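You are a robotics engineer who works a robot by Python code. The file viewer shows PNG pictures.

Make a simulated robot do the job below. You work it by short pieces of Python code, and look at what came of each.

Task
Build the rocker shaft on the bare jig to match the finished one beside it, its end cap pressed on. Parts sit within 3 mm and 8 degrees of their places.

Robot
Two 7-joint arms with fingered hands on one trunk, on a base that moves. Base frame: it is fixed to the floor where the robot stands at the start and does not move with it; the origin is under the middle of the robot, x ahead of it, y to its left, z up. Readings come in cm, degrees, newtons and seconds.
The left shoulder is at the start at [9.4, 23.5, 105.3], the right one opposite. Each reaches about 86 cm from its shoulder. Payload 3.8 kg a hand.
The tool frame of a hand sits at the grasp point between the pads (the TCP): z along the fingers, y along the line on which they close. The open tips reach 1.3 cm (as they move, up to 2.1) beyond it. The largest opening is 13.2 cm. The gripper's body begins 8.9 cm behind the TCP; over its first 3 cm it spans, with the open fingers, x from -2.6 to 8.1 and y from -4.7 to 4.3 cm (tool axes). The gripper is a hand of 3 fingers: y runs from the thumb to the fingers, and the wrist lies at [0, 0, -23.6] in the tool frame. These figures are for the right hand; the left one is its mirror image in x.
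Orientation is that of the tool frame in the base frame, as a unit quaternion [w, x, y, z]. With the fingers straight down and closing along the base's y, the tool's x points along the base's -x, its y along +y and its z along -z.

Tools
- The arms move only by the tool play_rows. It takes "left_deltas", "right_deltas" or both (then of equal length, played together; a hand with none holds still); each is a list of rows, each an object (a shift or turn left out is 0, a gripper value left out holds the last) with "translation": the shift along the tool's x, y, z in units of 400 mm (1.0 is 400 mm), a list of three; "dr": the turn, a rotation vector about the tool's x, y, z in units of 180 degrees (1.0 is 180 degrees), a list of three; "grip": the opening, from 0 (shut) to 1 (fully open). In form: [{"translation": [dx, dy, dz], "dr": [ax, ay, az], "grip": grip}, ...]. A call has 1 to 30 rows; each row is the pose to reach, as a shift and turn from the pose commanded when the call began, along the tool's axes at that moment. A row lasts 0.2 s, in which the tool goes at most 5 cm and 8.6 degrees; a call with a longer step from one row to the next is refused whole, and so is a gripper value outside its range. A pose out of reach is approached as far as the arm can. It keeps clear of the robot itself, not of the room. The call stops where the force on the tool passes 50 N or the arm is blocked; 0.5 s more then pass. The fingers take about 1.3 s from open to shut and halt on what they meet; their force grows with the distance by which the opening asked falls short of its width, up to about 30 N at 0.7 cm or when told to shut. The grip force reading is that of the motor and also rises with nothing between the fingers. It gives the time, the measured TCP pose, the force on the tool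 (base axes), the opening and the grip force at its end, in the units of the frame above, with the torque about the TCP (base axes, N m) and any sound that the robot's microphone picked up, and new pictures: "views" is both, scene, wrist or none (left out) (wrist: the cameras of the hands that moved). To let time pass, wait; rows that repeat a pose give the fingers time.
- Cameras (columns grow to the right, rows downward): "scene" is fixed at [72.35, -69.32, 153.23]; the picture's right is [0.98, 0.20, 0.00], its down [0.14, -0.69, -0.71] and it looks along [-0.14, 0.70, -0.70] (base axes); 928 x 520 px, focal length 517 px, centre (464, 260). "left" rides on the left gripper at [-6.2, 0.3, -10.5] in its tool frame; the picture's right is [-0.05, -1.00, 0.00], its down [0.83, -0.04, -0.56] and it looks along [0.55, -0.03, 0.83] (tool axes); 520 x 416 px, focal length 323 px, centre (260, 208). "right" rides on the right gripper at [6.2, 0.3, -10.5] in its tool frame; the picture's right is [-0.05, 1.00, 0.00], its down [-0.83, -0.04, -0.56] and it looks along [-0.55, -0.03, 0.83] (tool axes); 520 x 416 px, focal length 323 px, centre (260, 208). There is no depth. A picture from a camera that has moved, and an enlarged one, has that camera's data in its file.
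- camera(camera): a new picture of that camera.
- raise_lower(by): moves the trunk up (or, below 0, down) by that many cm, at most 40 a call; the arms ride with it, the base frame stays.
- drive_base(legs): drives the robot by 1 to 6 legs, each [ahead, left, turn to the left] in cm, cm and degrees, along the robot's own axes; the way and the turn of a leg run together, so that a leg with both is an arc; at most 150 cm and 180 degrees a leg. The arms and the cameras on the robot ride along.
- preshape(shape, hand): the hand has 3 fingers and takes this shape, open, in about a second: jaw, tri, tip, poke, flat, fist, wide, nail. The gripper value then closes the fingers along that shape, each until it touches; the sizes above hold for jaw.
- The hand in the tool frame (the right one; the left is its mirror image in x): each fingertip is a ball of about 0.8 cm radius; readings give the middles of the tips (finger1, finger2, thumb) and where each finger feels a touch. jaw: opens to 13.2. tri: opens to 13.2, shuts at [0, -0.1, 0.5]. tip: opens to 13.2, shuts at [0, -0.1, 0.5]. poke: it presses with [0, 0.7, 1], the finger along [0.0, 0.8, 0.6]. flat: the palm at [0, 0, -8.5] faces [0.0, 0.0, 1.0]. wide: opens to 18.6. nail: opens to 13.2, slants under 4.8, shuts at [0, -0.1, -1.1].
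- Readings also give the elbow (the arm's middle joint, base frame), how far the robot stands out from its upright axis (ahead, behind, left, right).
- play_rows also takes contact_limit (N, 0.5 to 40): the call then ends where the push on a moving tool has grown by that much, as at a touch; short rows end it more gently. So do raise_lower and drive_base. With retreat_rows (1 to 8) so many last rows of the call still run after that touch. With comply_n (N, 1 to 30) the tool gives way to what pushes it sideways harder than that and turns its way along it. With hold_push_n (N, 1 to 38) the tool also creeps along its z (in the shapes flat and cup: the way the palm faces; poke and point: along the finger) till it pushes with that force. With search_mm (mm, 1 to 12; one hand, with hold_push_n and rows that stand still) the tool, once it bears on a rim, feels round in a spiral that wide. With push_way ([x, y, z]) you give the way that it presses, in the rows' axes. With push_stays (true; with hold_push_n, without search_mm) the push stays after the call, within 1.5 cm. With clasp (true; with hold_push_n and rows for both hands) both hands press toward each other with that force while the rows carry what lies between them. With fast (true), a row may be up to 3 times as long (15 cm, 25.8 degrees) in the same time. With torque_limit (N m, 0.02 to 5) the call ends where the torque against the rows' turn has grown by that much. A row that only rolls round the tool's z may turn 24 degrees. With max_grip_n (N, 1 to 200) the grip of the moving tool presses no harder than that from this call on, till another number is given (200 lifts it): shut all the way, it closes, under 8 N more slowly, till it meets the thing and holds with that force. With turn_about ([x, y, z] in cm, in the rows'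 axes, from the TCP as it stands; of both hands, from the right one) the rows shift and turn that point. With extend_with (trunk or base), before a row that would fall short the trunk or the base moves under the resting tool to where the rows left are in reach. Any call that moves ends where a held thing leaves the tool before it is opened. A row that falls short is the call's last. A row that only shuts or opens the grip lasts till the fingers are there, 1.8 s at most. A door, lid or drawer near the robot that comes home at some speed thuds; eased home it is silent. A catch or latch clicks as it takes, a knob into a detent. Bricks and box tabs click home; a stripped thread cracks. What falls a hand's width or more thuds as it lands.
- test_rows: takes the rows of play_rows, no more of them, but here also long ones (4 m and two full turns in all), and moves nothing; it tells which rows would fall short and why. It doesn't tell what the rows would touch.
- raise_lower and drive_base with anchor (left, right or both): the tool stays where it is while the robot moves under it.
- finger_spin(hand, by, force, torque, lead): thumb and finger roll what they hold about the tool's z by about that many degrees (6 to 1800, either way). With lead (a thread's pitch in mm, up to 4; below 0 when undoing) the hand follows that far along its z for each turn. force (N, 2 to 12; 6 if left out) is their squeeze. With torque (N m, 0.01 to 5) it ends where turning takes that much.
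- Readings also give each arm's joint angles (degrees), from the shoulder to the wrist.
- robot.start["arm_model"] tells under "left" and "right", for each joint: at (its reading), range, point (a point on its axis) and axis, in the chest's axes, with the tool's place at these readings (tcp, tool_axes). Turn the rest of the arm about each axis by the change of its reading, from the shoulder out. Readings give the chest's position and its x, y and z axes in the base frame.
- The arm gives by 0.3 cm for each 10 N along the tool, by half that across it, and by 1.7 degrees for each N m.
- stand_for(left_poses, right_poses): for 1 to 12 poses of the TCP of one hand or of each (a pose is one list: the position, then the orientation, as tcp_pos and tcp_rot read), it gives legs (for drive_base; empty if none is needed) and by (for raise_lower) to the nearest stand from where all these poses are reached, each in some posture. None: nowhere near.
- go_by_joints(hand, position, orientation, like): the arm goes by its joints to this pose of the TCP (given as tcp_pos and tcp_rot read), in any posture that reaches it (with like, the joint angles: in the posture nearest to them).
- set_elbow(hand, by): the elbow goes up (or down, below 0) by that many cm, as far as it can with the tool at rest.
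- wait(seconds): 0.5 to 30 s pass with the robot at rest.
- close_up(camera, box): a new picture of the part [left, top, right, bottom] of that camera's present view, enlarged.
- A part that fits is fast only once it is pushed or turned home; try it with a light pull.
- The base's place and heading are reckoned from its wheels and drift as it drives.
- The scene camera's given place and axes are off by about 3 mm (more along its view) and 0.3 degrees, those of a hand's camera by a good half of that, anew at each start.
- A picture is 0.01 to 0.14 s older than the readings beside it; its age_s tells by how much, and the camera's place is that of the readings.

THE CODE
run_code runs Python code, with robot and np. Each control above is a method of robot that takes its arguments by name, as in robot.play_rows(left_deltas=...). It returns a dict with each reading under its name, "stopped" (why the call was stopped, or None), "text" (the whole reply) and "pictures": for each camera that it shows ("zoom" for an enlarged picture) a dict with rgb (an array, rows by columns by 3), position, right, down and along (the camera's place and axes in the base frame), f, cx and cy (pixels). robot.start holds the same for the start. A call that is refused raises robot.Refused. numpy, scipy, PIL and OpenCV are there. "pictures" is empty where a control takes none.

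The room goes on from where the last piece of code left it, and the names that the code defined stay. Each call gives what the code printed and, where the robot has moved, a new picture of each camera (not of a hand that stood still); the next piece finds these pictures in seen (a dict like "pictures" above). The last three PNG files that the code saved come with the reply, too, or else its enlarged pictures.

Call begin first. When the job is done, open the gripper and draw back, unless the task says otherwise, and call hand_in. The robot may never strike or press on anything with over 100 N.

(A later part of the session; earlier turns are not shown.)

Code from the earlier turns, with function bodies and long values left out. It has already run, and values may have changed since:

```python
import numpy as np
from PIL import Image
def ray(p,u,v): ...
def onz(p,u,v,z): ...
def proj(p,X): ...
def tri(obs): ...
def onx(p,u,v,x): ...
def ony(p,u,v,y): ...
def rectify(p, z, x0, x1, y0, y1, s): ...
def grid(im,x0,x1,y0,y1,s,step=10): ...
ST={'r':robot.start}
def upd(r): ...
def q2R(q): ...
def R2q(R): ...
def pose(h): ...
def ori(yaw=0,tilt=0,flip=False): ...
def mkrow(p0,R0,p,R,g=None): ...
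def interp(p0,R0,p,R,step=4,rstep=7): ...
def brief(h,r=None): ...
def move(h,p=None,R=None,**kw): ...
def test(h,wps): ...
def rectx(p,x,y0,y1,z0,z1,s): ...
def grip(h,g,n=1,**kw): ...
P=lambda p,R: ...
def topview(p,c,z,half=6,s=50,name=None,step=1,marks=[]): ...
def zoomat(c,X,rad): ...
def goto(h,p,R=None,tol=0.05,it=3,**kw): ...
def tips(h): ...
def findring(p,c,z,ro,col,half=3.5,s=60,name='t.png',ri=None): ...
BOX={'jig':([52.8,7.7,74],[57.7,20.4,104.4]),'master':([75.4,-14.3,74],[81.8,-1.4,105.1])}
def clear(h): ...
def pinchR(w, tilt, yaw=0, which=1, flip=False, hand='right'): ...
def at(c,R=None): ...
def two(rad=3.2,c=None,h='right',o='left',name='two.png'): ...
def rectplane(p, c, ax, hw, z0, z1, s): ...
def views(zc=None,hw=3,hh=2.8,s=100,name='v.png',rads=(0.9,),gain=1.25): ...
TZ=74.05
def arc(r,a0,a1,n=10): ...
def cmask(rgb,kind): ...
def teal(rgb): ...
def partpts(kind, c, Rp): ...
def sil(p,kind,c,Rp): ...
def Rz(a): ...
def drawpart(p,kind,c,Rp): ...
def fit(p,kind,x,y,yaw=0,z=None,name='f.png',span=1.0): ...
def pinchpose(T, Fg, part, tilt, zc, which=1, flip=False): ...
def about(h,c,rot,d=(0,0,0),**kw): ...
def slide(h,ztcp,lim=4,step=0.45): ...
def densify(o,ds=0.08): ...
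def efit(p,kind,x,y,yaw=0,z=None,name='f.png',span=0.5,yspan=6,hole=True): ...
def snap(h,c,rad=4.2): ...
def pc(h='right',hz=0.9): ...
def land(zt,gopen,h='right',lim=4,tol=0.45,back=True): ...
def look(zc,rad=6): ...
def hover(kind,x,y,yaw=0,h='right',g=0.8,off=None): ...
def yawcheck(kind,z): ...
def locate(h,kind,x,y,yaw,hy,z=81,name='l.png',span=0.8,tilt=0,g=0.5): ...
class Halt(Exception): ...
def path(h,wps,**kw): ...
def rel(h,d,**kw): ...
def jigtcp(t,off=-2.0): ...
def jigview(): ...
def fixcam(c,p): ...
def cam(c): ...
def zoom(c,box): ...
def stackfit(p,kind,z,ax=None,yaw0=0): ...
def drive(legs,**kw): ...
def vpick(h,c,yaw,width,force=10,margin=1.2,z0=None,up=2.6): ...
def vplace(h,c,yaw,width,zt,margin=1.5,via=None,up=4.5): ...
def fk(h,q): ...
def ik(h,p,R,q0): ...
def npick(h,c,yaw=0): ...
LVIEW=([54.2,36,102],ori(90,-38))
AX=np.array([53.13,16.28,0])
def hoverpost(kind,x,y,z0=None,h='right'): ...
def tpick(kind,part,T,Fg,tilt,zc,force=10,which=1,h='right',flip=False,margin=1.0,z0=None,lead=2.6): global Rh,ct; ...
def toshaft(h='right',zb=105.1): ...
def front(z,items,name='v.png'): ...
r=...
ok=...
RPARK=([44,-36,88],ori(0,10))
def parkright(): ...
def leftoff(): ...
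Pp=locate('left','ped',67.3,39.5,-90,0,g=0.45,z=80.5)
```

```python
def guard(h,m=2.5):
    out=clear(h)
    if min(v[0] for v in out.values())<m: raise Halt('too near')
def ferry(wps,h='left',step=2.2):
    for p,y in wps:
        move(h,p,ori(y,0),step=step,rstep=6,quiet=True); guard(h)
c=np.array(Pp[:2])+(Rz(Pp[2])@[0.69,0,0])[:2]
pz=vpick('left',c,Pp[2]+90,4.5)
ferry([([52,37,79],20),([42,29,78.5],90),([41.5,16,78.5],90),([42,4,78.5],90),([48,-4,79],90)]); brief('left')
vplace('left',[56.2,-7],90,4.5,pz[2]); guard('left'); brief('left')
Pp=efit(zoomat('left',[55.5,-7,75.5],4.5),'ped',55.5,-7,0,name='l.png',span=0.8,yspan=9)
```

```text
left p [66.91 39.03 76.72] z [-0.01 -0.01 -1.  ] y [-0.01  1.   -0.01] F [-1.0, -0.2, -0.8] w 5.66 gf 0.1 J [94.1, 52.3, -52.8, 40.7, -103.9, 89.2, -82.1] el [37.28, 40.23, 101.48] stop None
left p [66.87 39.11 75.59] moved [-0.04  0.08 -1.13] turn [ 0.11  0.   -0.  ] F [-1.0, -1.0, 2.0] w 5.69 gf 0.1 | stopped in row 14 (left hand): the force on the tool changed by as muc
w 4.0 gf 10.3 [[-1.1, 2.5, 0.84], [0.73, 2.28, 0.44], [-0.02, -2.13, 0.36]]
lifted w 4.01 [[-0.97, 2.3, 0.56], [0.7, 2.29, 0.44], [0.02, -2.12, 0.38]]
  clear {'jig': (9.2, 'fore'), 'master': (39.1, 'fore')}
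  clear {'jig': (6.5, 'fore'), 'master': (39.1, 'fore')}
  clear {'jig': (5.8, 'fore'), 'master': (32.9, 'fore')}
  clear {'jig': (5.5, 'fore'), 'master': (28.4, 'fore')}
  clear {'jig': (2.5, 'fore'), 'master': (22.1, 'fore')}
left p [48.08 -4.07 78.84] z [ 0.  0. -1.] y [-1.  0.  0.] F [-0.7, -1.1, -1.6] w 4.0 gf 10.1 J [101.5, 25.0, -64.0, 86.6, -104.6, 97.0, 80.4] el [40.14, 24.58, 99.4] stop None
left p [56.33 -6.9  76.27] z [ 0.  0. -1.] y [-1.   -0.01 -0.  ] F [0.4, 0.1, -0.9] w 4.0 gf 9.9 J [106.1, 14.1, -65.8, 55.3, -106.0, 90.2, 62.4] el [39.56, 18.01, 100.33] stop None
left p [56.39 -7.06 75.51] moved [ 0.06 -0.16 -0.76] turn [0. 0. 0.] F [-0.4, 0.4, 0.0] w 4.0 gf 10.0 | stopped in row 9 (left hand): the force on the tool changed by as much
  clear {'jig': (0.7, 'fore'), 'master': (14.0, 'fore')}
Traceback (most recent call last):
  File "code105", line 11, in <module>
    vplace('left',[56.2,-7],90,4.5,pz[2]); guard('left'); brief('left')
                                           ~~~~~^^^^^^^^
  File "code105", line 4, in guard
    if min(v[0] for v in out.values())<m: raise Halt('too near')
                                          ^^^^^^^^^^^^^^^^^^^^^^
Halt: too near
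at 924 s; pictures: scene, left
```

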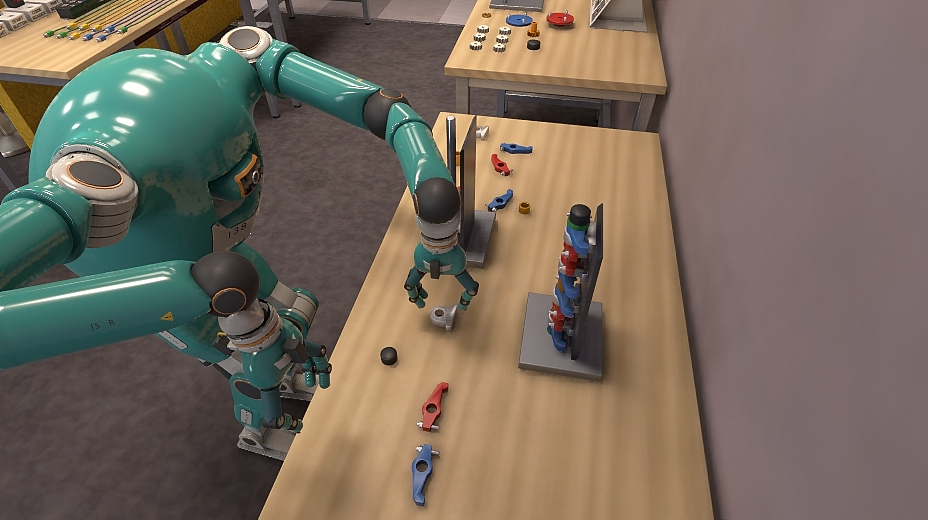

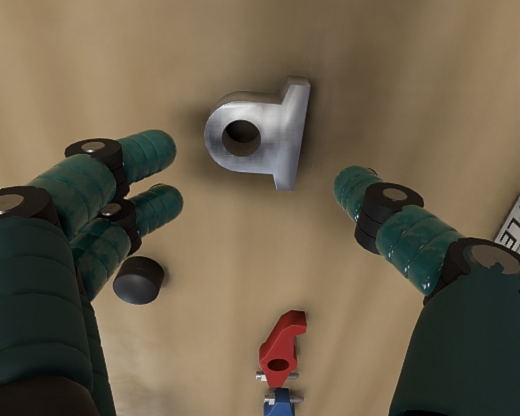

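```python
def setbox(top):
    BOX.pop('jig',None)
    BOX['shaft']=([52.1,15.3,74],[54.0,17.3,104.4]); BOX['plate']=([56.0,9.9,74],[57.1,22.7,102]); BOX['stack']=([51.3,11,74],[55,21.6,top])
setbox(86.7); guard('left')
Pp=efit(zoomat('left',[55.5,-7,75.5],4.5),'ped',55.5,-7,0,name='a.png',span=0.8,yspan=9); POST=Pp.copy()
ferry([([47,-4,81],90),([41.5,4,81],90),([41.5,29,81],90),([52,35,81],60)],step=3.5)
B3=locate('left','blue',61.5,30.4,146,56,g=0.33,z=80.5)
```

```text
clear {'master': (14.0, 'fore'), 'shaft': (3.7, 'fore'), 'plate': (4.1, 'fore'), 'stack': (10.1, 'cam')}
efit ped [55.42 -6.97 -1.44] score 0.88
  clear {'master': (23.2, 'fore'), 'shaft': (4.2, 'fore'), 'plate': (6.9, 'fore'), 'stack': (8.5, 'cam')}
  clear {'master': (28.9, 'fore'), 'shaft': (6.4, 'fore'), 'plate': (9.9, 'fore'), 'stack': (7.8, 'hand')}
  clear {'master': (40.0, 'fore'), 'shaft': (10.9, 'fore'), 'plate': (11.3, 'fore'), 'stack': (8.6, 'hand')}
  clear {'master': (37.4, 'fore'), 'shaft': (12.7, 'fore'), 'plate': (8.2, 'fore'), 'stack': (9.4, 'hand')}
  clear {'master': (29.5, 'fore'), 'shaft': (11.3, 'fore'), 'plate': (5.4, 'fore'), 'stack': (8.3, 'hand')}
fit blue [ 61.27  30.42 144.34] cover 0.92
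efit blue [ 61.27  30.42 144.18] score 1.06
at 931 s; pictures: scene, left, a.png, l.png
```

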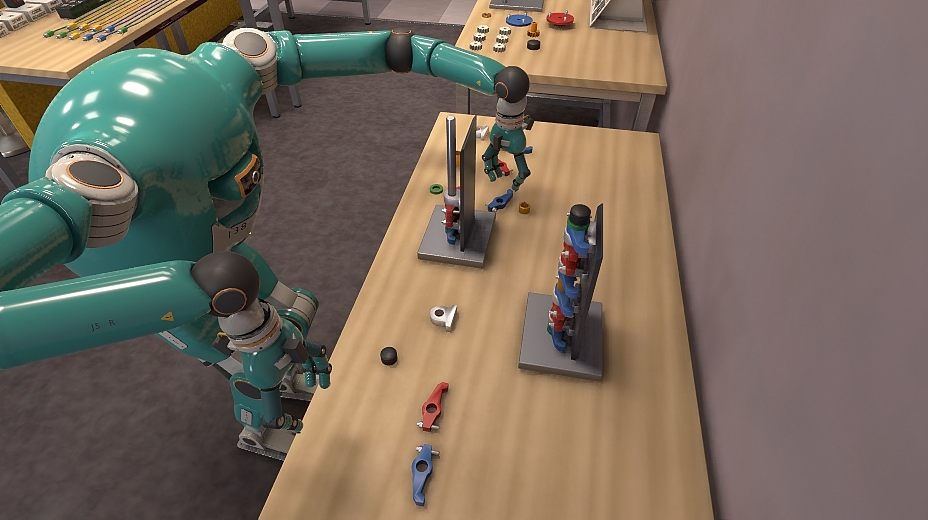

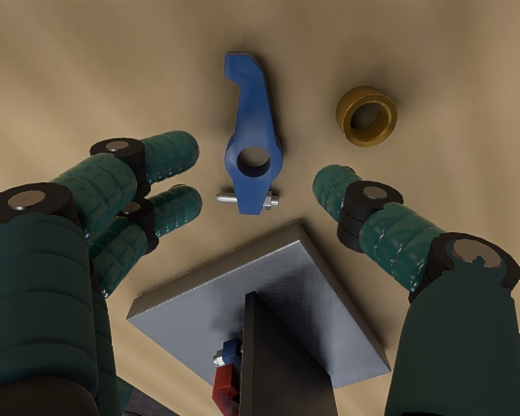

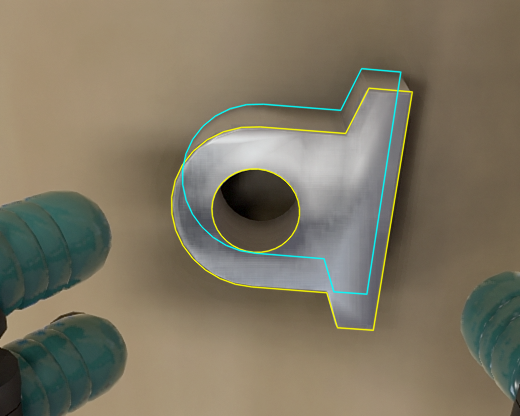

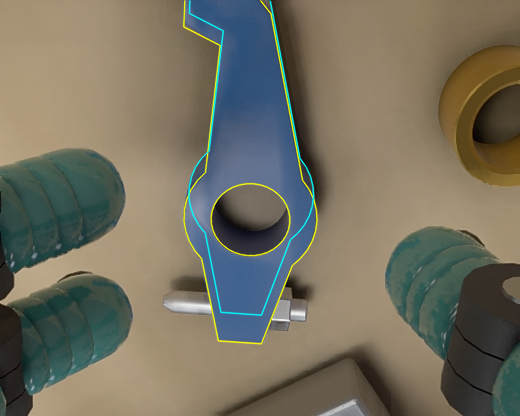

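```python
pz=vpick('left',B3[:2],B3[2]-90,3.0)
ferry([([56,36,79],20),([48,35,79],-30),([42,28,78.5],-90),([41.5,16,78.5],-90),([42,4,78.5],-90),([48,-4,80],-90)])
vplace('left',[POST[0]-0.2,POST[1]],-90,3.0,pz[2]+1.8,margin=1.2); guard('left')
v=fit(zoomat('left',[POST[0],POST[1]-1,77],5),'blue',POST[0],POST[1],0,z=TZ+1.8,name='a.png')
ferry([([47,-4,83],-80),([41.5,4,82],-80),([41.5,29,82],-60),([48,40,83],0)],step=3.5)
G=locate('left','long',48.2,45.3,0,0,g=0.4,z=83)
```

```text
left p [61.4  30.59 76.74] z [-0.01 -0.01 -1.  ] y [-0.81  0.58  0.  ] F [-0.3, 0.6, -0.9] w 4.21 gf 0.0 J [90.5, 60.1, -59.0, 72.7, -98.0, 88.0, -4.0] el [34.62, 44.21, 101.73] stop None
left p [61.54 30.67 75.42] moved [ 0.14  0.08 -1.32] turn [ 0.15 -0.05 -0.  ] F [-0.6, -0.2, 1.0] w 4.21 gf 0.1 | stopped in row 13 (left hand): the force on the tool changed by as muc
w 2.47 gf 6.9 [[-0.87, 1.34, 0.5], [1.0, 1.66, 0.62], [0.16, -1.38, 0.47]]
lifted w 2.44 [[-0.89, 1.26, 0.47], [1.02, 1.57, 0.53], [0.22, -1.36, 0.37]]
  clear {'master': (36.3, 'fore'), 'shaft': (13.8, 'fore'), 'plate': (8.3, 'fore'), 'stack': (9.9, 'hand')}
  clear {'master': (36.6, 'cam'), 'shaft': (12.2, 'cam'), 'plate': (7.2, 'cam'), 'stack': (8.3, 'cam')}
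  clear {'master': (37.4, 'cam'), 'shaft': (8.5, 'cam'), 'plate': (10.2, 'fore'), 'stack': (6.9, 'cam')}
  clear {'master': (32.3, 'cam'), 'shaft': (5.4, 'fore'), 'plate': (9.3, 'fore'), 'stack': (5.2, 'hand')}
  clear {'master': (28.6, 'fore'), 'shaft': (6.2, 'fore'), 'plate': (9.5, 'fore'), 'stack': (7.1, 'hand')}
  clear {'master': (22.2, 'fore'), 'shaft': (3.6, 'fore'), 'plate': (6.2, 'fore'), 'stack': (11.0, 'hand')}
left p [55.45 -7.02 77.99] z [ 0.  0. -1.] y [1. 0. 0.] F [0.7, 1.0, -1.1] w 2.47 gf 9.9 J [108.2, 16.6, -67.8, 60.2, -102.4, 90.8, -114.6] el [40.59, 18.86, 101.99] stop None
left p [55.23 -7.12 77.17] moved [-0.22 -0.1  -0.82] turn [-0.08 -0.08 -0.  ] F [0.7, 0.0, 0.6] w 2.39 gf 9.5 | stopped in row 11 (left hand): the force on the tool changed by as muc
  clear {'master': (15.0, 'fore'), 'shaft': (3.3, 'fore'), 'plate': (4.4, 'fore'), 'stack': (13.6, 'fore')}
fit blue [55.23 -6.74  0.38] cover 0.93
  clear {'master': (23.0, 'fore'), 'shaft': (3.8, 'fore'), 'plate': (6.9, 'fore'), 'stack': (11.8, 'hand')}
  clear {'master': (29.2, 'fore'), 'shaft': (6.3, 'fore'), 'plate': (10.2, 'fore'), 'stack': (8.5, 'hand')}
  clear {'master': (36.4, 'cam'), 'shaft': (7.2, 'cam'), 'plate': (8.8, 'cam'), 'stack': (6.4, 'cam')}
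  clear {'master': (43.4, 'cam'), 'shaft': (18.2, 'fore'), 'plate': (14.4, 'hand'), 'stack': (15.1, 'hand')}
  clear {'master': (47.7, 'cam'), 'shaft': (23.3, 'fore'), 'plate': (18.9, 'hand'), 'stack': (20.0, 'hand')}
efit long [47.44 45.51  0.32] score 0.89
at 969 s; pictures: scene, left, a.png, l.png
```

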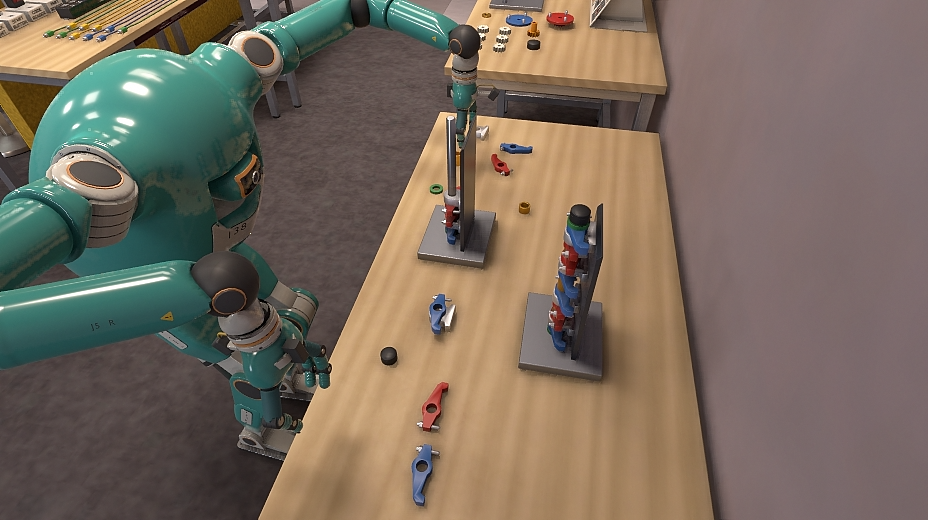

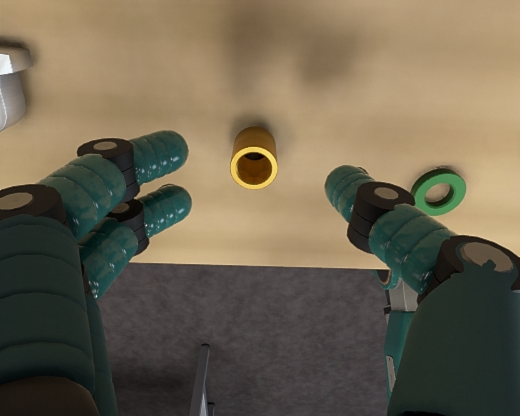

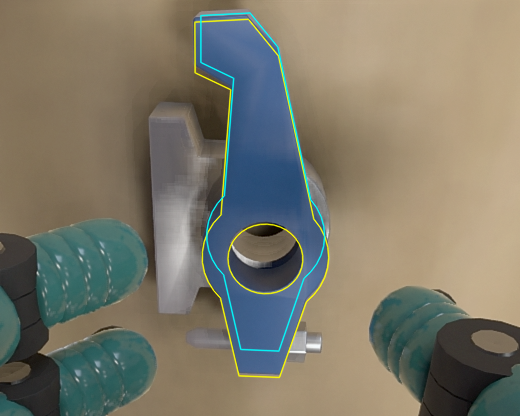

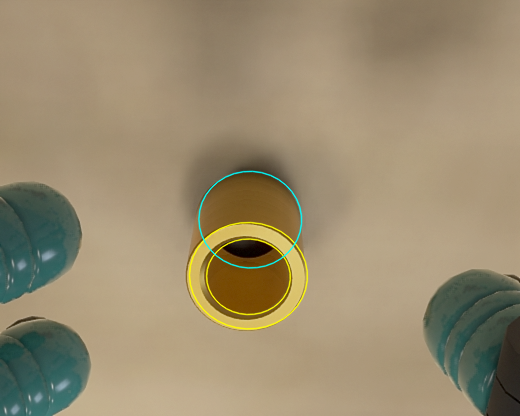

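```python
pz=vpick('left',G[:2],0,2.4,force=8,margin=1.5,z0=TZ+1.0,up=1.8)
ferry([([43,38,78.8],60),([41.5,28,78.8],90),([41.5,16,78.5],90),([42,4,78.5],90)])
vplace('left',[45,0.3],90,2.4,pz[2],up=5)
def leftback():
    ferry([([41.5,6,83],90),([41.5,30,85],90)],step=3.5)
    path('left',[([48,39,94],ori(90,-10)),LVIEW],grip=1.0); guard('left')
leftback()
r=path('right',[([50,-18,88],ori(0,10))],step=4,quiet=True)
Bl=hoverpost('blue',55.4,-6.9)
```

```text
left p [47.5  45.29 77.77] z [ 0.  0. -1.] y [-0.  1.  0.] F [0.2, -1.2, 0.3] w 3.92 gf 0.1 J [67.8, 94.0, -50.6, 100.8, -87.7, 76.5, -63.2] el [20.36, 55.75, 107.74] stop None
left p [47.3  45.3  75.83] moved [-0.2   0.01 -1.94] turn [0. 0. 0.] F [0.0, -0.4, -0.8] w 3.92 gf 0.0 | 
w 1.99 gf 8.4 [[-0.77, 1.2, 0.56], [0.72, 1.1, 0.47], [-0.15, -1.22, 0.43]]
lifted w 1.98 [[-0.78, 1.23, 0.47], [0.69, 1.15, 0.47], [-0.09, -1.27, 0.37]]
  clear {'master': (45.2, 'fore'), 'shaft': (17.7, 'fore'), 'plate': (15.1, 'fore'), 'stack': (13.8, 'hand')}
  clear {'master': (39.1, 'fore'), 'shaft': (10.0, 'fore'), 'plate': (10.4, 'fore'), 'stack': (7.2, 'hand')}
  clear {'master': (32.5, 'fore'), 'shaft': (5.6, 'fore'), 'plate': (9.5, 'fore'), 'stack': (5.3, 'hand')}
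  clear {'master': (28.5, 'fore'), 'shaft': (6.3, 'fore'), 'plate': (9.6, 'fore'), 'stack': (7.2, 'hand')}
left p [44.89  0.43 76.73] z [-0. -0. -1.] y [-1.   -0.01  0.  ] F [0.0, 0.3, -1.8] w 1.98 gf 7.9 J [95.9, 33.0, -64.7, 100.4, -105.6, 96.1, 85.4] el [39.54, 29.89, 97.99] stop None
left p [45.04  0.32 75.84] moved [ 0.15 -0.11 -0.89] turn [ 0.16  0.   -0.16] F [-0.3, 0.8, 1.2] w 1.99 gf 8.2 | stopped in row 11 (left hand): the force on the tool changed by as muc
  clear {'master': (29.4, 'fore'), 'shaft': (6.3, 'fore'), 'plate': (10.2, 'hand'), 'stack': (7.8, 'hand')}
  clear {'master': (40.2, 'fore'), 'shaft': (11.4, 'hand'), 'plate': (11.2, 'hand'), 'stack': (10.4, 'hand')}
left p [ 54.26  35.96 101.83] z [-0.01 -0.61 -0.79] y [-1.    0.    0.01] F [-0.4, 0.3, 0.8] w 13.17 gf 0.1 J [90.0, 84.0, -37.6, 71.5, -55.2, 101.0, 20.7] el [26.22, 52.32, 110.12] stop None
  clear {'master': (43.0, 'hand'), 'shaft': (20.7, 'hand'), 'plate': (16.2, 'hand'), 'stack': (26.1, 'hand')}
fit blue [55.5  -7.01 -0.21] cover 0.92
efit blue [55.47 -7.01  0.17] score 0.87
at 1004 s; pictures: scene, right, left, a.png
```

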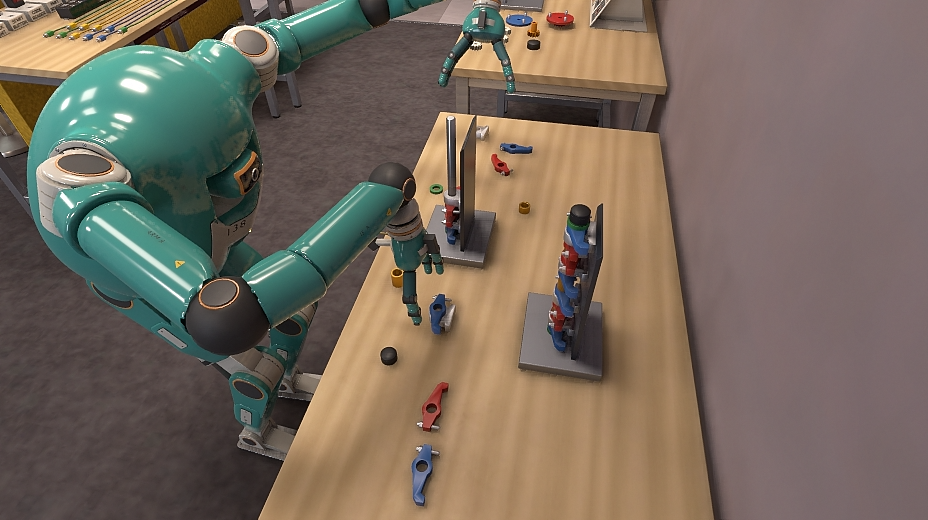

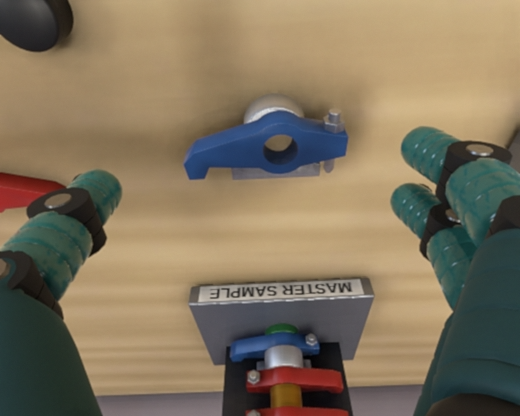

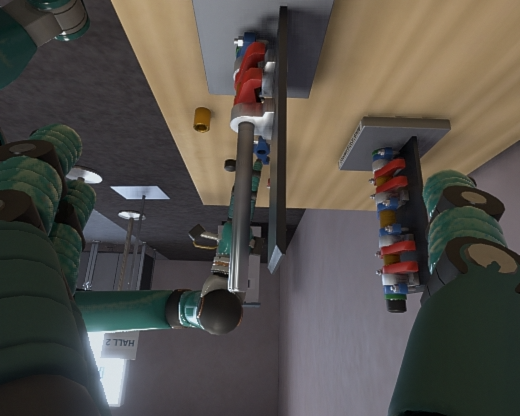

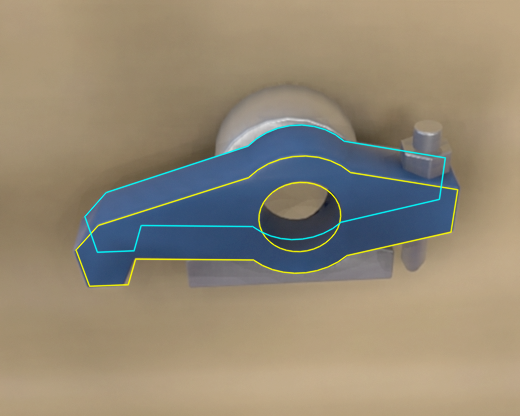

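```python
tpick('blue',Bl,(0.98,-6.05),(-0.1,4.3),50,0.65,force=11,lead=2.2,z0=TZ+1.8)
Sz=zoom('scene',[410,280,470,345]); Image.fromarray(Sz['rgb']).save('s.png')
```

```text
right p [56.1  -8.05 78.33] z [ 0.76  0.09 -0.64] y [-0.04  1.    0.09] F [-0.2, 0.0, -0.1] w 9.65 gf 0.1 J [87.5, 55.5, -78.0, 123.2, 17.8, -78.6, 8.5] el [34.65, -39.43, 99.24] stop None
right p [55.92 -7.79 77.35] moved [-0.18  0.26 -0.98] turn [0. 0. 0.] F [0.1, -0.8, -0.6] w 9.65 gf 0.0 | 
[[ 55.36  -2.09  76.61]
 [ 56.93  -2.25  78.36]
 [ 56.48 -13.54  76.57]] None
w 7.33 gf 10.8 [[1.15, 4.58, 0.5], None, [-0.02, -4.06, 0.38]]
[[ 55.38  -2.52  76.5 ]
 [ 56.97  -4.41  78.31]
 [ 56.36 -12.52  76.63]]
right p [55.95 -7.9  78.19] moved [ 0.02 -0.11  0.84] turn [0. 0. 0.] F [-0.6, 0.2, -1.2] w 7.33 gf 11.3 | 
[[1.05, 4.65, 0.56], None, [0.07, -4.13, 0.34]]
[[1.18, 4.62, 0.54], None, [0.08, -4.1, 0.35]]
at 1015 s; pictures: scene, right, pk.png, s.png
```

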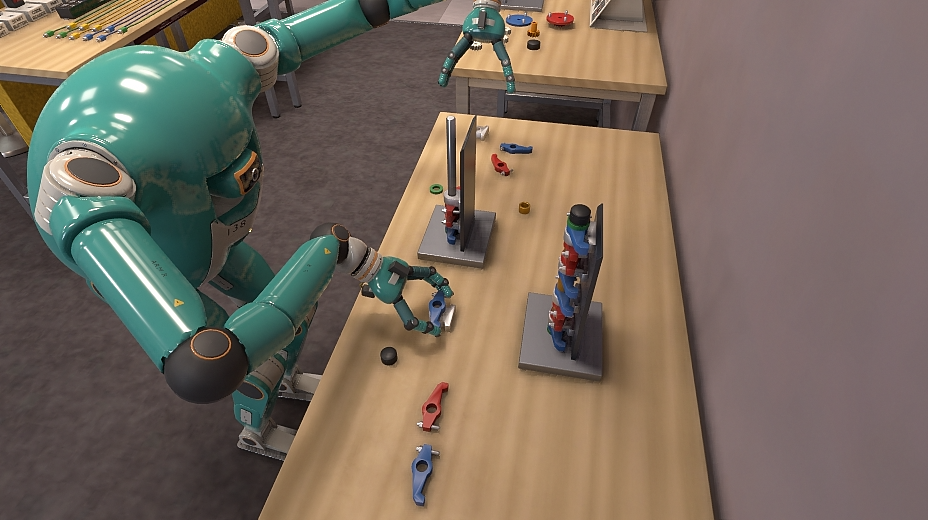

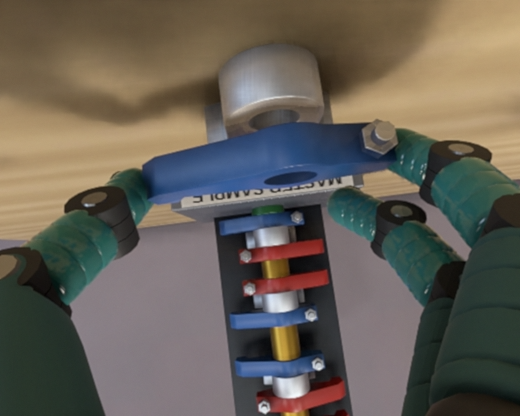

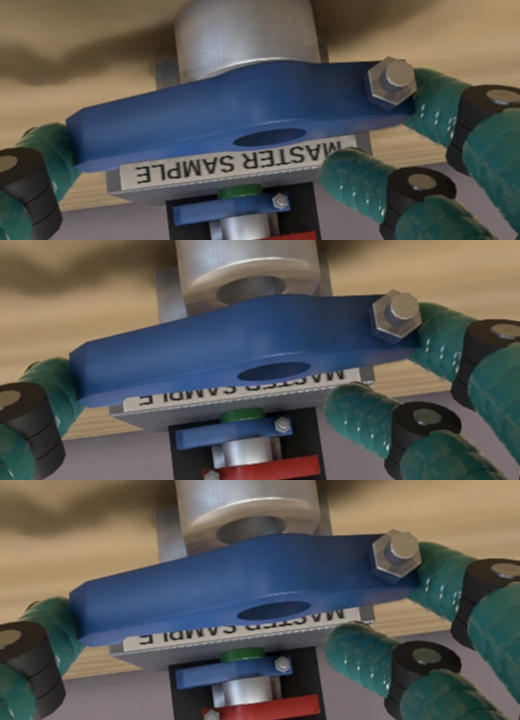

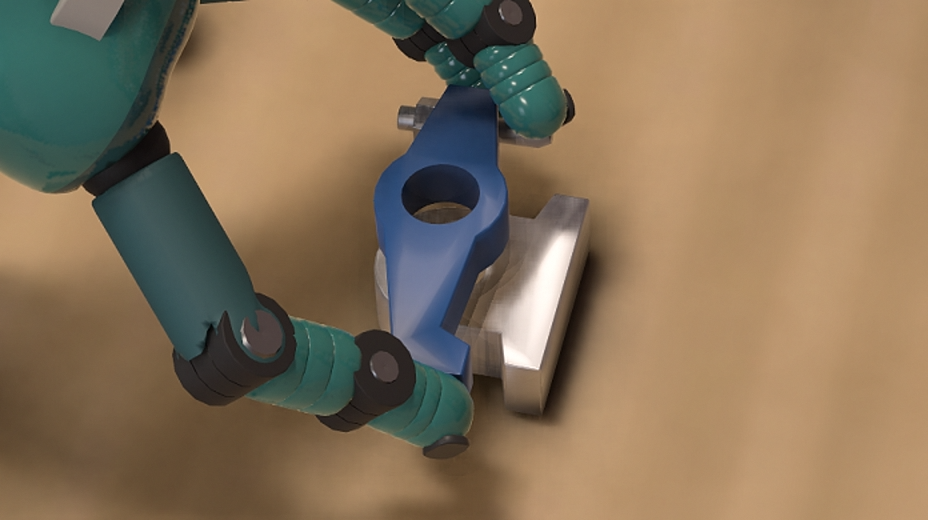

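```python
toshaft()
ps=views(zc=105,hw=3.6,hh=3,s=85,rads=(0.9,1.57))
```

```text
right p [ 53.61  15.1  106.57] z [ 0.76  0.09 -0.65] y [-0.04  1.    0.09] F [0.8, -0.3, -0.2] w 7.33 gf 10.6 J [129.1, 23.3, -63.7, 96.1, 53.1, -101.6, 3.1] el [39.62, -16.05, 115.96] stop None
[[1.15, 4.57, 0.54], None, [0.05, -4.09, 0.39]]
at 1026 s; pictures: scene, right, v.png
```

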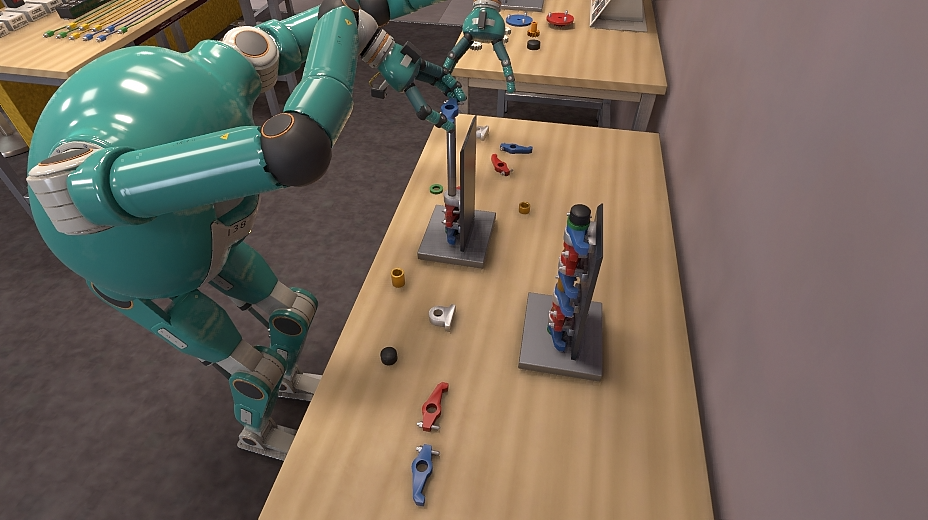

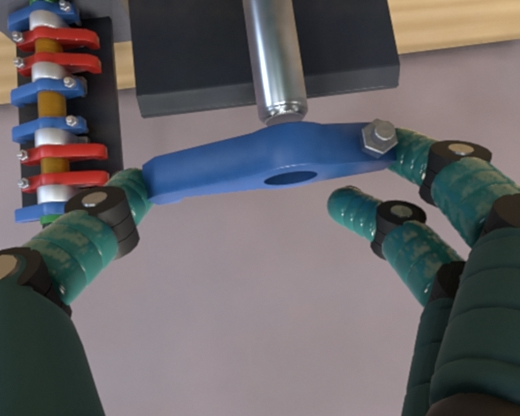

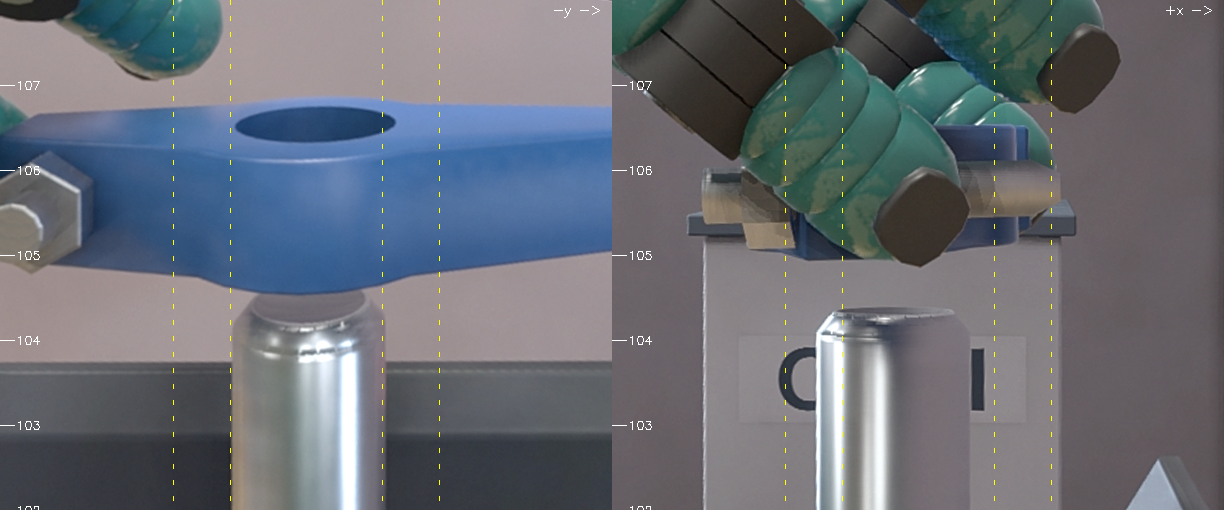

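```python
def thread(zt,gopen,yaw=0,back=0,rads=(0.9,1.57),d1=2.3):
    views(zc=105,hw=3.6,hh=3,s=85,rads=rads,name='v0.png')
    r=rel('right',[0,0,-d1],step=0.15,contact_limit=3.5)
    if r['stopped']: return False
    if yaw: about('right',AX,[0,0,yaw],step=0.05,contact_limit=4)
    dz=max(-4.0,zt+1.0-pose('right')[0][2])
    if dz<-0.2:
        r=rel('right',[0,0,dz],step=0.18,contact_limit=4); print(r.get('right_touch'))
        if r['stopped']: return False
        if not slide('right',zt+1.0): return False
    if back: about('right',AX,[0,0,-back],step=0.05,contact_limit=4)
    return land(zt,gopen)
r=about('right',pc(hz=0.7),[0,1.3,0],d=[0.17,0.07,-0.25],step=0.15)
ok=thread(88.05,0.72,yaw=2,back=2)
if ok: front(86.5,[('blue',86.7),('red',83.5)])
else: look(pose('right')[0][2]-1)
```

```text
right p [ 53.69  15.24 106.35] moved [ 0.08  0.14 -0.22] turn [-0.23  0.98 -0.05] F [-0.9, -0.9, -0.1] w 7.33 gf 10.8 | 
right p [ 53.75  15.2  103.98] moved [ 0.06 -0.04 -2.37] turn [-0.05  0.25  0.12] F [0.7, 0.2, -0.3] w 7.32 gf 10.7 | 
right p [ 53.77  15.2  103.99] moved [0.02 0.   0.01] turn [ 0.07 -0.22  1.53] F [-0.6, 0.3, -0.2] w 7.32 gf 11.1 | 
right p [ 53.7   15.25 100.05] moved [-0.07  0.05 -3.94] turn [-0.1   0.14  0.21] F [-0.1, -0.2, -0.8] w 7.35 gf 10.8 | 
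[[1.13, 4.62, 0.51], None, [0.13, -4.1, 0.36]]
right p [53.7  15.31 91.03] moved [ 0.    0.06 -9.02] turn [0.1  0.   0.05] F [0.2, -0.2, 0.8] w 7.35 gf 10.6 | 
right p [53.76 15.33 89.06] moved [ 0.06  0.02 -1.97] turn [0. 0. 0.] F [0.1, 0.3, -1.0] w 7.35 gf 11.3 | 
right p [53.71 15.32 89.02] moved [-0.05 -0.01 -0.04] turn [-0.13 -0.02 -1.95] F [0.8, 0.2, 0.3] w 7.35 gf 10.4 | 
right p [53.69 15.23 88.14] moved [-0.02 -0.09 -0.88] turn [0.1  0.   0.05] F [0.6, -0.5, -0.2] w 7.35 gf 11.1 | stopped in row 11 (right hand): the force on the tool changed by as mu
[[53.09 20.49 87.29]
 [54.73 18.62 89.06]
 [54.16 10.57 87.43]] [[1.11, 4.63, 0.51], None, [0.09, -4.16, 0.46]]
None
right p [52.22 15.34 89.63] moved [-1.48  0.11  1.52] turn [0. 0. 0.] F [-0.7, 0.8, -0.3] w 9.48 gf 0.1 | 
right p [46.24 15.1  93.57] moved [-5.98 -0.24  3.94] turn [ 0.01 -0.15 -0.01] F [0.0, 0.8, -0.1] w 9.48 gf 0.0 | 
blue bottom [53.12 16.26 86.99] yaw 0.9
red bottom [53.12 16.28 83.61] yaw 3.8
at 1051 s; pictures: scene, right, v0.png, v.png
```

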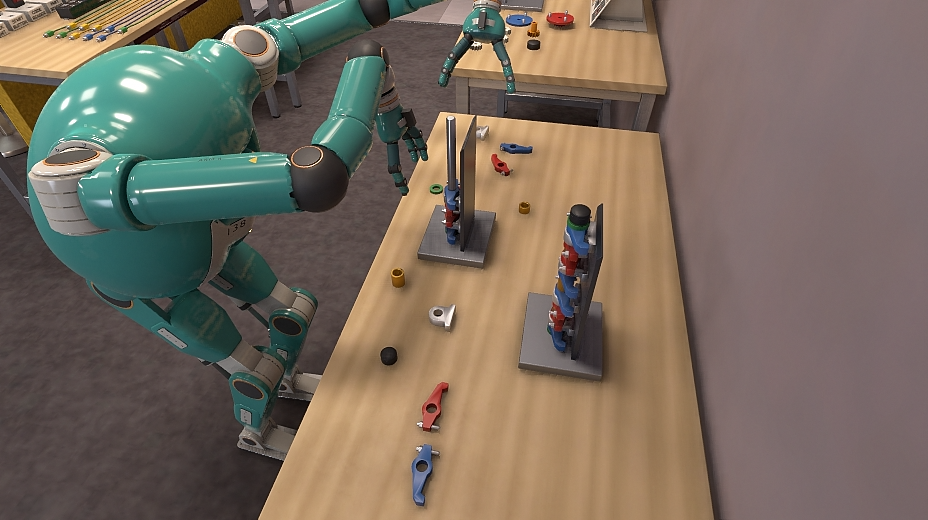

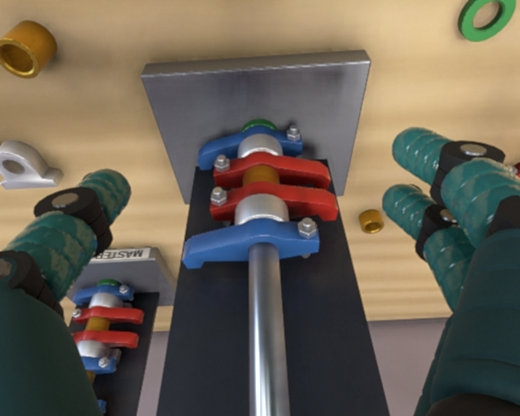

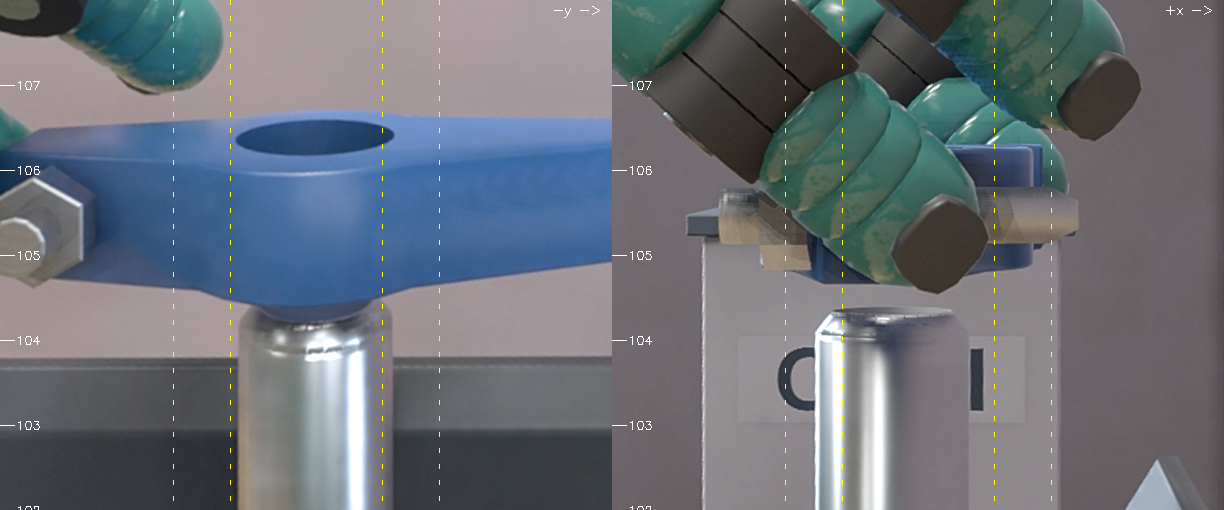

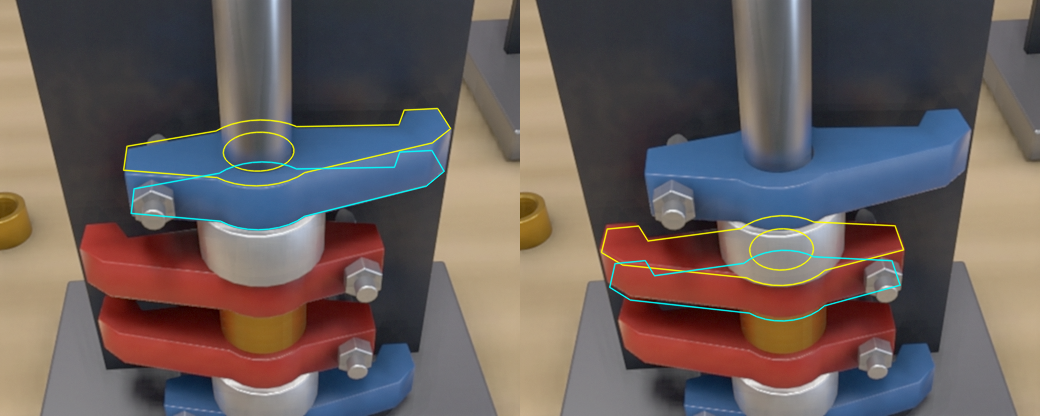

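```python
r=path('right',[([43,4,88],ori(0,12))],step=3,quiet=True)
move('right',[43,0.3,82.5],ori(0,10),grip=0.45,quiet=True); grip('right',0.45)
G=efit(zoomat('right',[45,0.3,76],4),'long',45,0.3,0,name='a.png',span=0.8,yspan=0)
Rg=ori(0,31); pg=np.array([G[0]-0.1,G[1]-0.12,TZ+1.75])-0.47*Rg[:,2]
move('right',pg+[0,0,3],Rg,grip=0.3,step=1.5); grip('right',0.3)
goto('right',pg,Rg,step=0.4,contact_limit=4); print(tips('right'))
r=grip('right',0.05,max_grip_n=8); r=upd(robot.wait(seconds=0.8)); print(r['right_grip_width'],r['right_grasp_force'],r.get('right_touch')); tp=tips('right'); print(tp)
A=zoomat('right',[G[0],G[1],76],3.5)
p,R=pose('right'); c=np.array([tp[:2,0].mean(),tp[2,1]+2.0,TZ]); ct=R.T@(c-p); Rh=R.copy()
r=rel('right',[0,0,0.9],step=0.15); A1=zoomat('right',[G[0],G[1],76.9],3.5); print(r.get('right_touch'))
Image.fromarray(np.hstack([A['rgb'],A1['rgb']])).save('pk.png')
```

```text
efit long [45.14  0.29  0.86] score 0.73
right p [44.83  0.19 79.16] z [ 0.51  0.   -0.86] y [0. 1. 0.] F [0.1, -1.3, 0.2] w 3.91 gf 0.2 J [103.4, 39.3, -82.0, 125.8, 48.1, -95.4, 19.8] el [39.98, -28.69, 102.95] stop None
right p [44.86  0.07 76.1 ] z [ 0.52  0.   -0.85] y [0. 1. 0.] F [0.0, -0.6, 0.3] w 3.99 gf 0.0 J [100.3, 38.3, -84.9, 124.3, 42.9, -93.7, 20.4] el [39.33, -28.53, 100.73] stop None
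[[44.1   2.96 75.05]
 [46.09  2.94 76.32]
 [45.07 -2.81 75.72]]
1.83 7.0 [[0.87, 1.32, 0.75], [-0.76, 1.25, 0.38], [-0.09, -1.2, 0.5]]
[[44.13  1.89 75.01]
 [46.12  1.75 76.31]
 [45.07 -1.73 75.82]]
right p [44.86  0.15 77.07] moved [-0.01  0.06  0.94] turn [0.   0.11 0.  ] F [-0.4, 1.2, -0.8] w 1.83 gf 8.5 | 
[[0.9, 1.27, 0.75], [-0.83, 1.16, 0.2], [-0.13, -1.12, 0.51]]
at 1063 s; pictures: scene, right, a.png, pk.png
```

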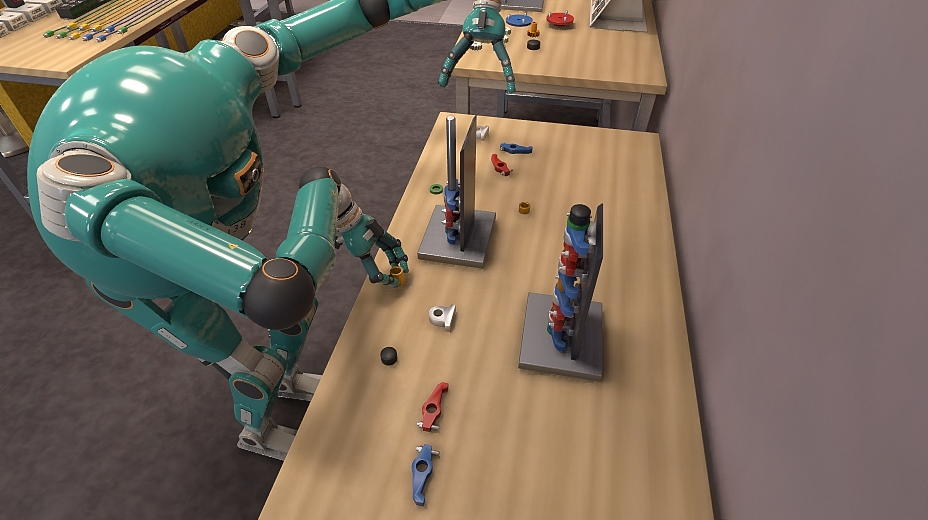

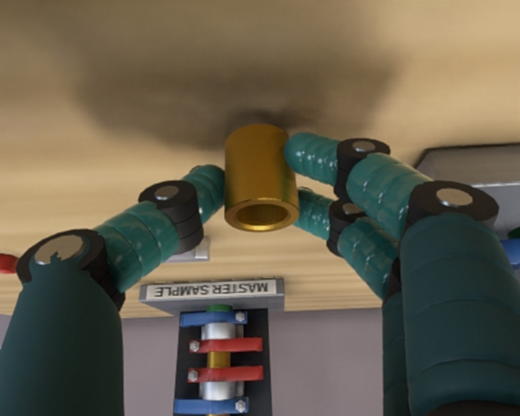

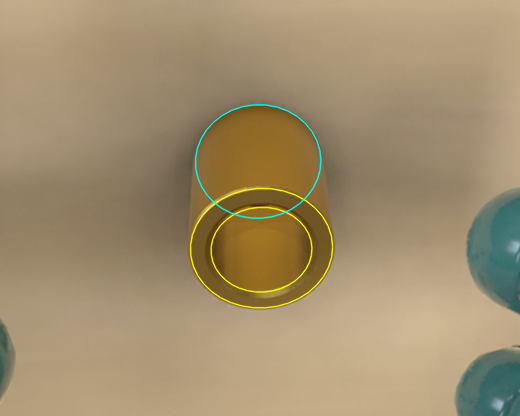

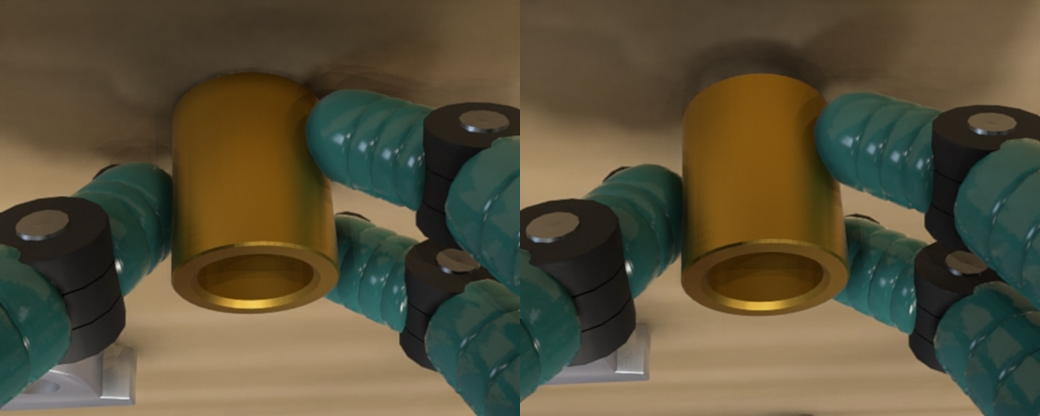

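```python
def toshaft(h='right',zb=105.1):
    p,R=pose(h); c=p+R@ct
    rel(h,[0,0,3],step=0.6,quiet=True)
    path(h,[(at([54.0,min(c[1]+2,-3),107.3]),Rh)],step=1.8,quiet=True)
    path(h,[(at([AX[0],AX[1],107.3]),Rh)],step=1.8,quiet=True)
    if ST['r'][h+'_grasp_force']<3: raise Halt('grip lost')
    r=goto(h,at([AX[0],AX[1],zb]),Rh,step=0.8); print(r.get(h+'_touch'))
toshaft()
ps=views(zc=105.8,hw=3.6,hh=3.3,s=85,rads=(0.9,1.31))
```

```text
right p [ 52.91  16.09 107.05] z [ 0.52  0.   -0.85] y [0. 1. 0.] F [0.5, 0.0, -1.2] w 1.68 gf 7.6 J [139.4, 20.1, -68.7, 75.4, 77.8, -98.5, -6.1] el [37.58, -13.07, 120.8] stop None
[[0.97, 1.31, 0.65], [-0.83, 1.16, 0.47], [0.03, -1.07, 0.47]]
at 1073 s; pictures: scene, right, v.png
```

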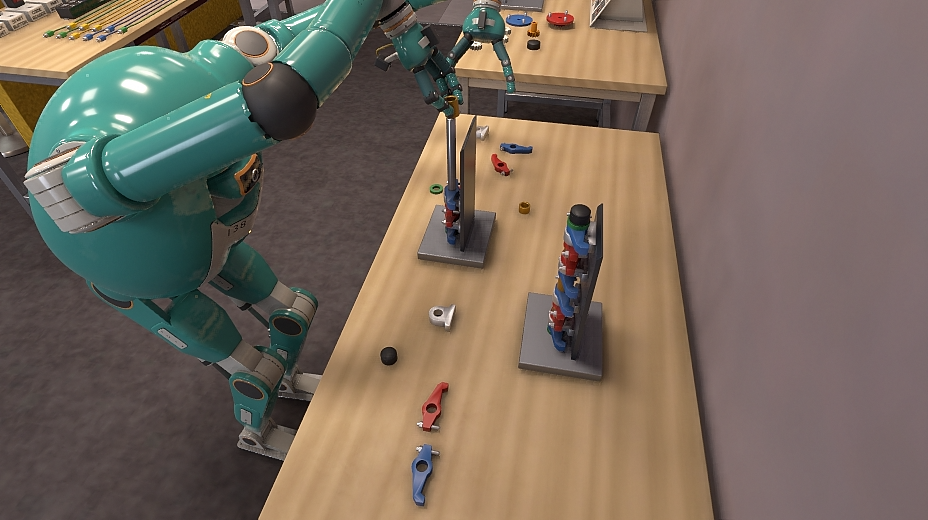

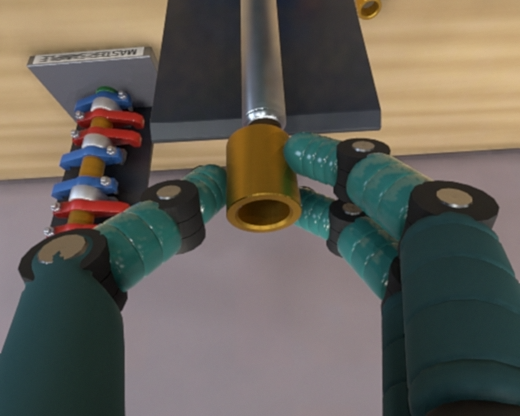

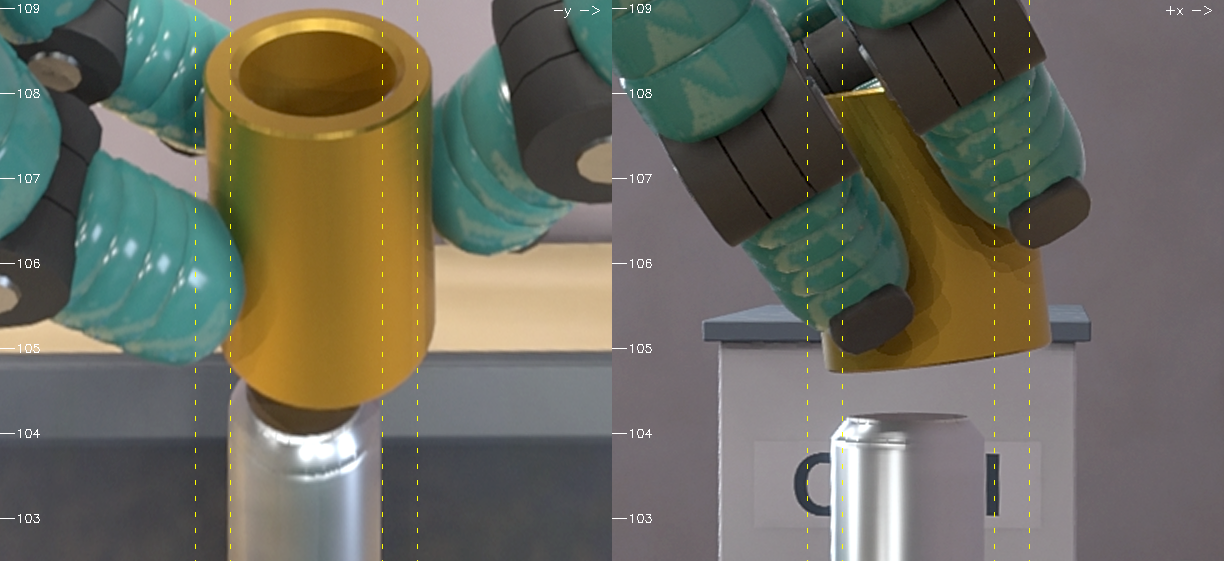

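```python
cb=np.array([AX[0]+0.3,AX[1]-0.22,104.9])
r=about('right',cb,[1.0,7.6,0],d=[-0.33,0.22,0.05],step=0.15,max_grip_n=4.5)
ps=views(zc=105.8,hw=3.6,hh=3.3,s=85,rads=(0.9,1.31))
```

```text
right p [ 52.94  16.32 107.22] moved [0.03 0.23 0.17] turn [1.07 7.78 0.08] F [0.0, 0.3, -1.5] w 1.79 gf 4.7 |
at 1074 s; pictures: scene, right, v.png
```

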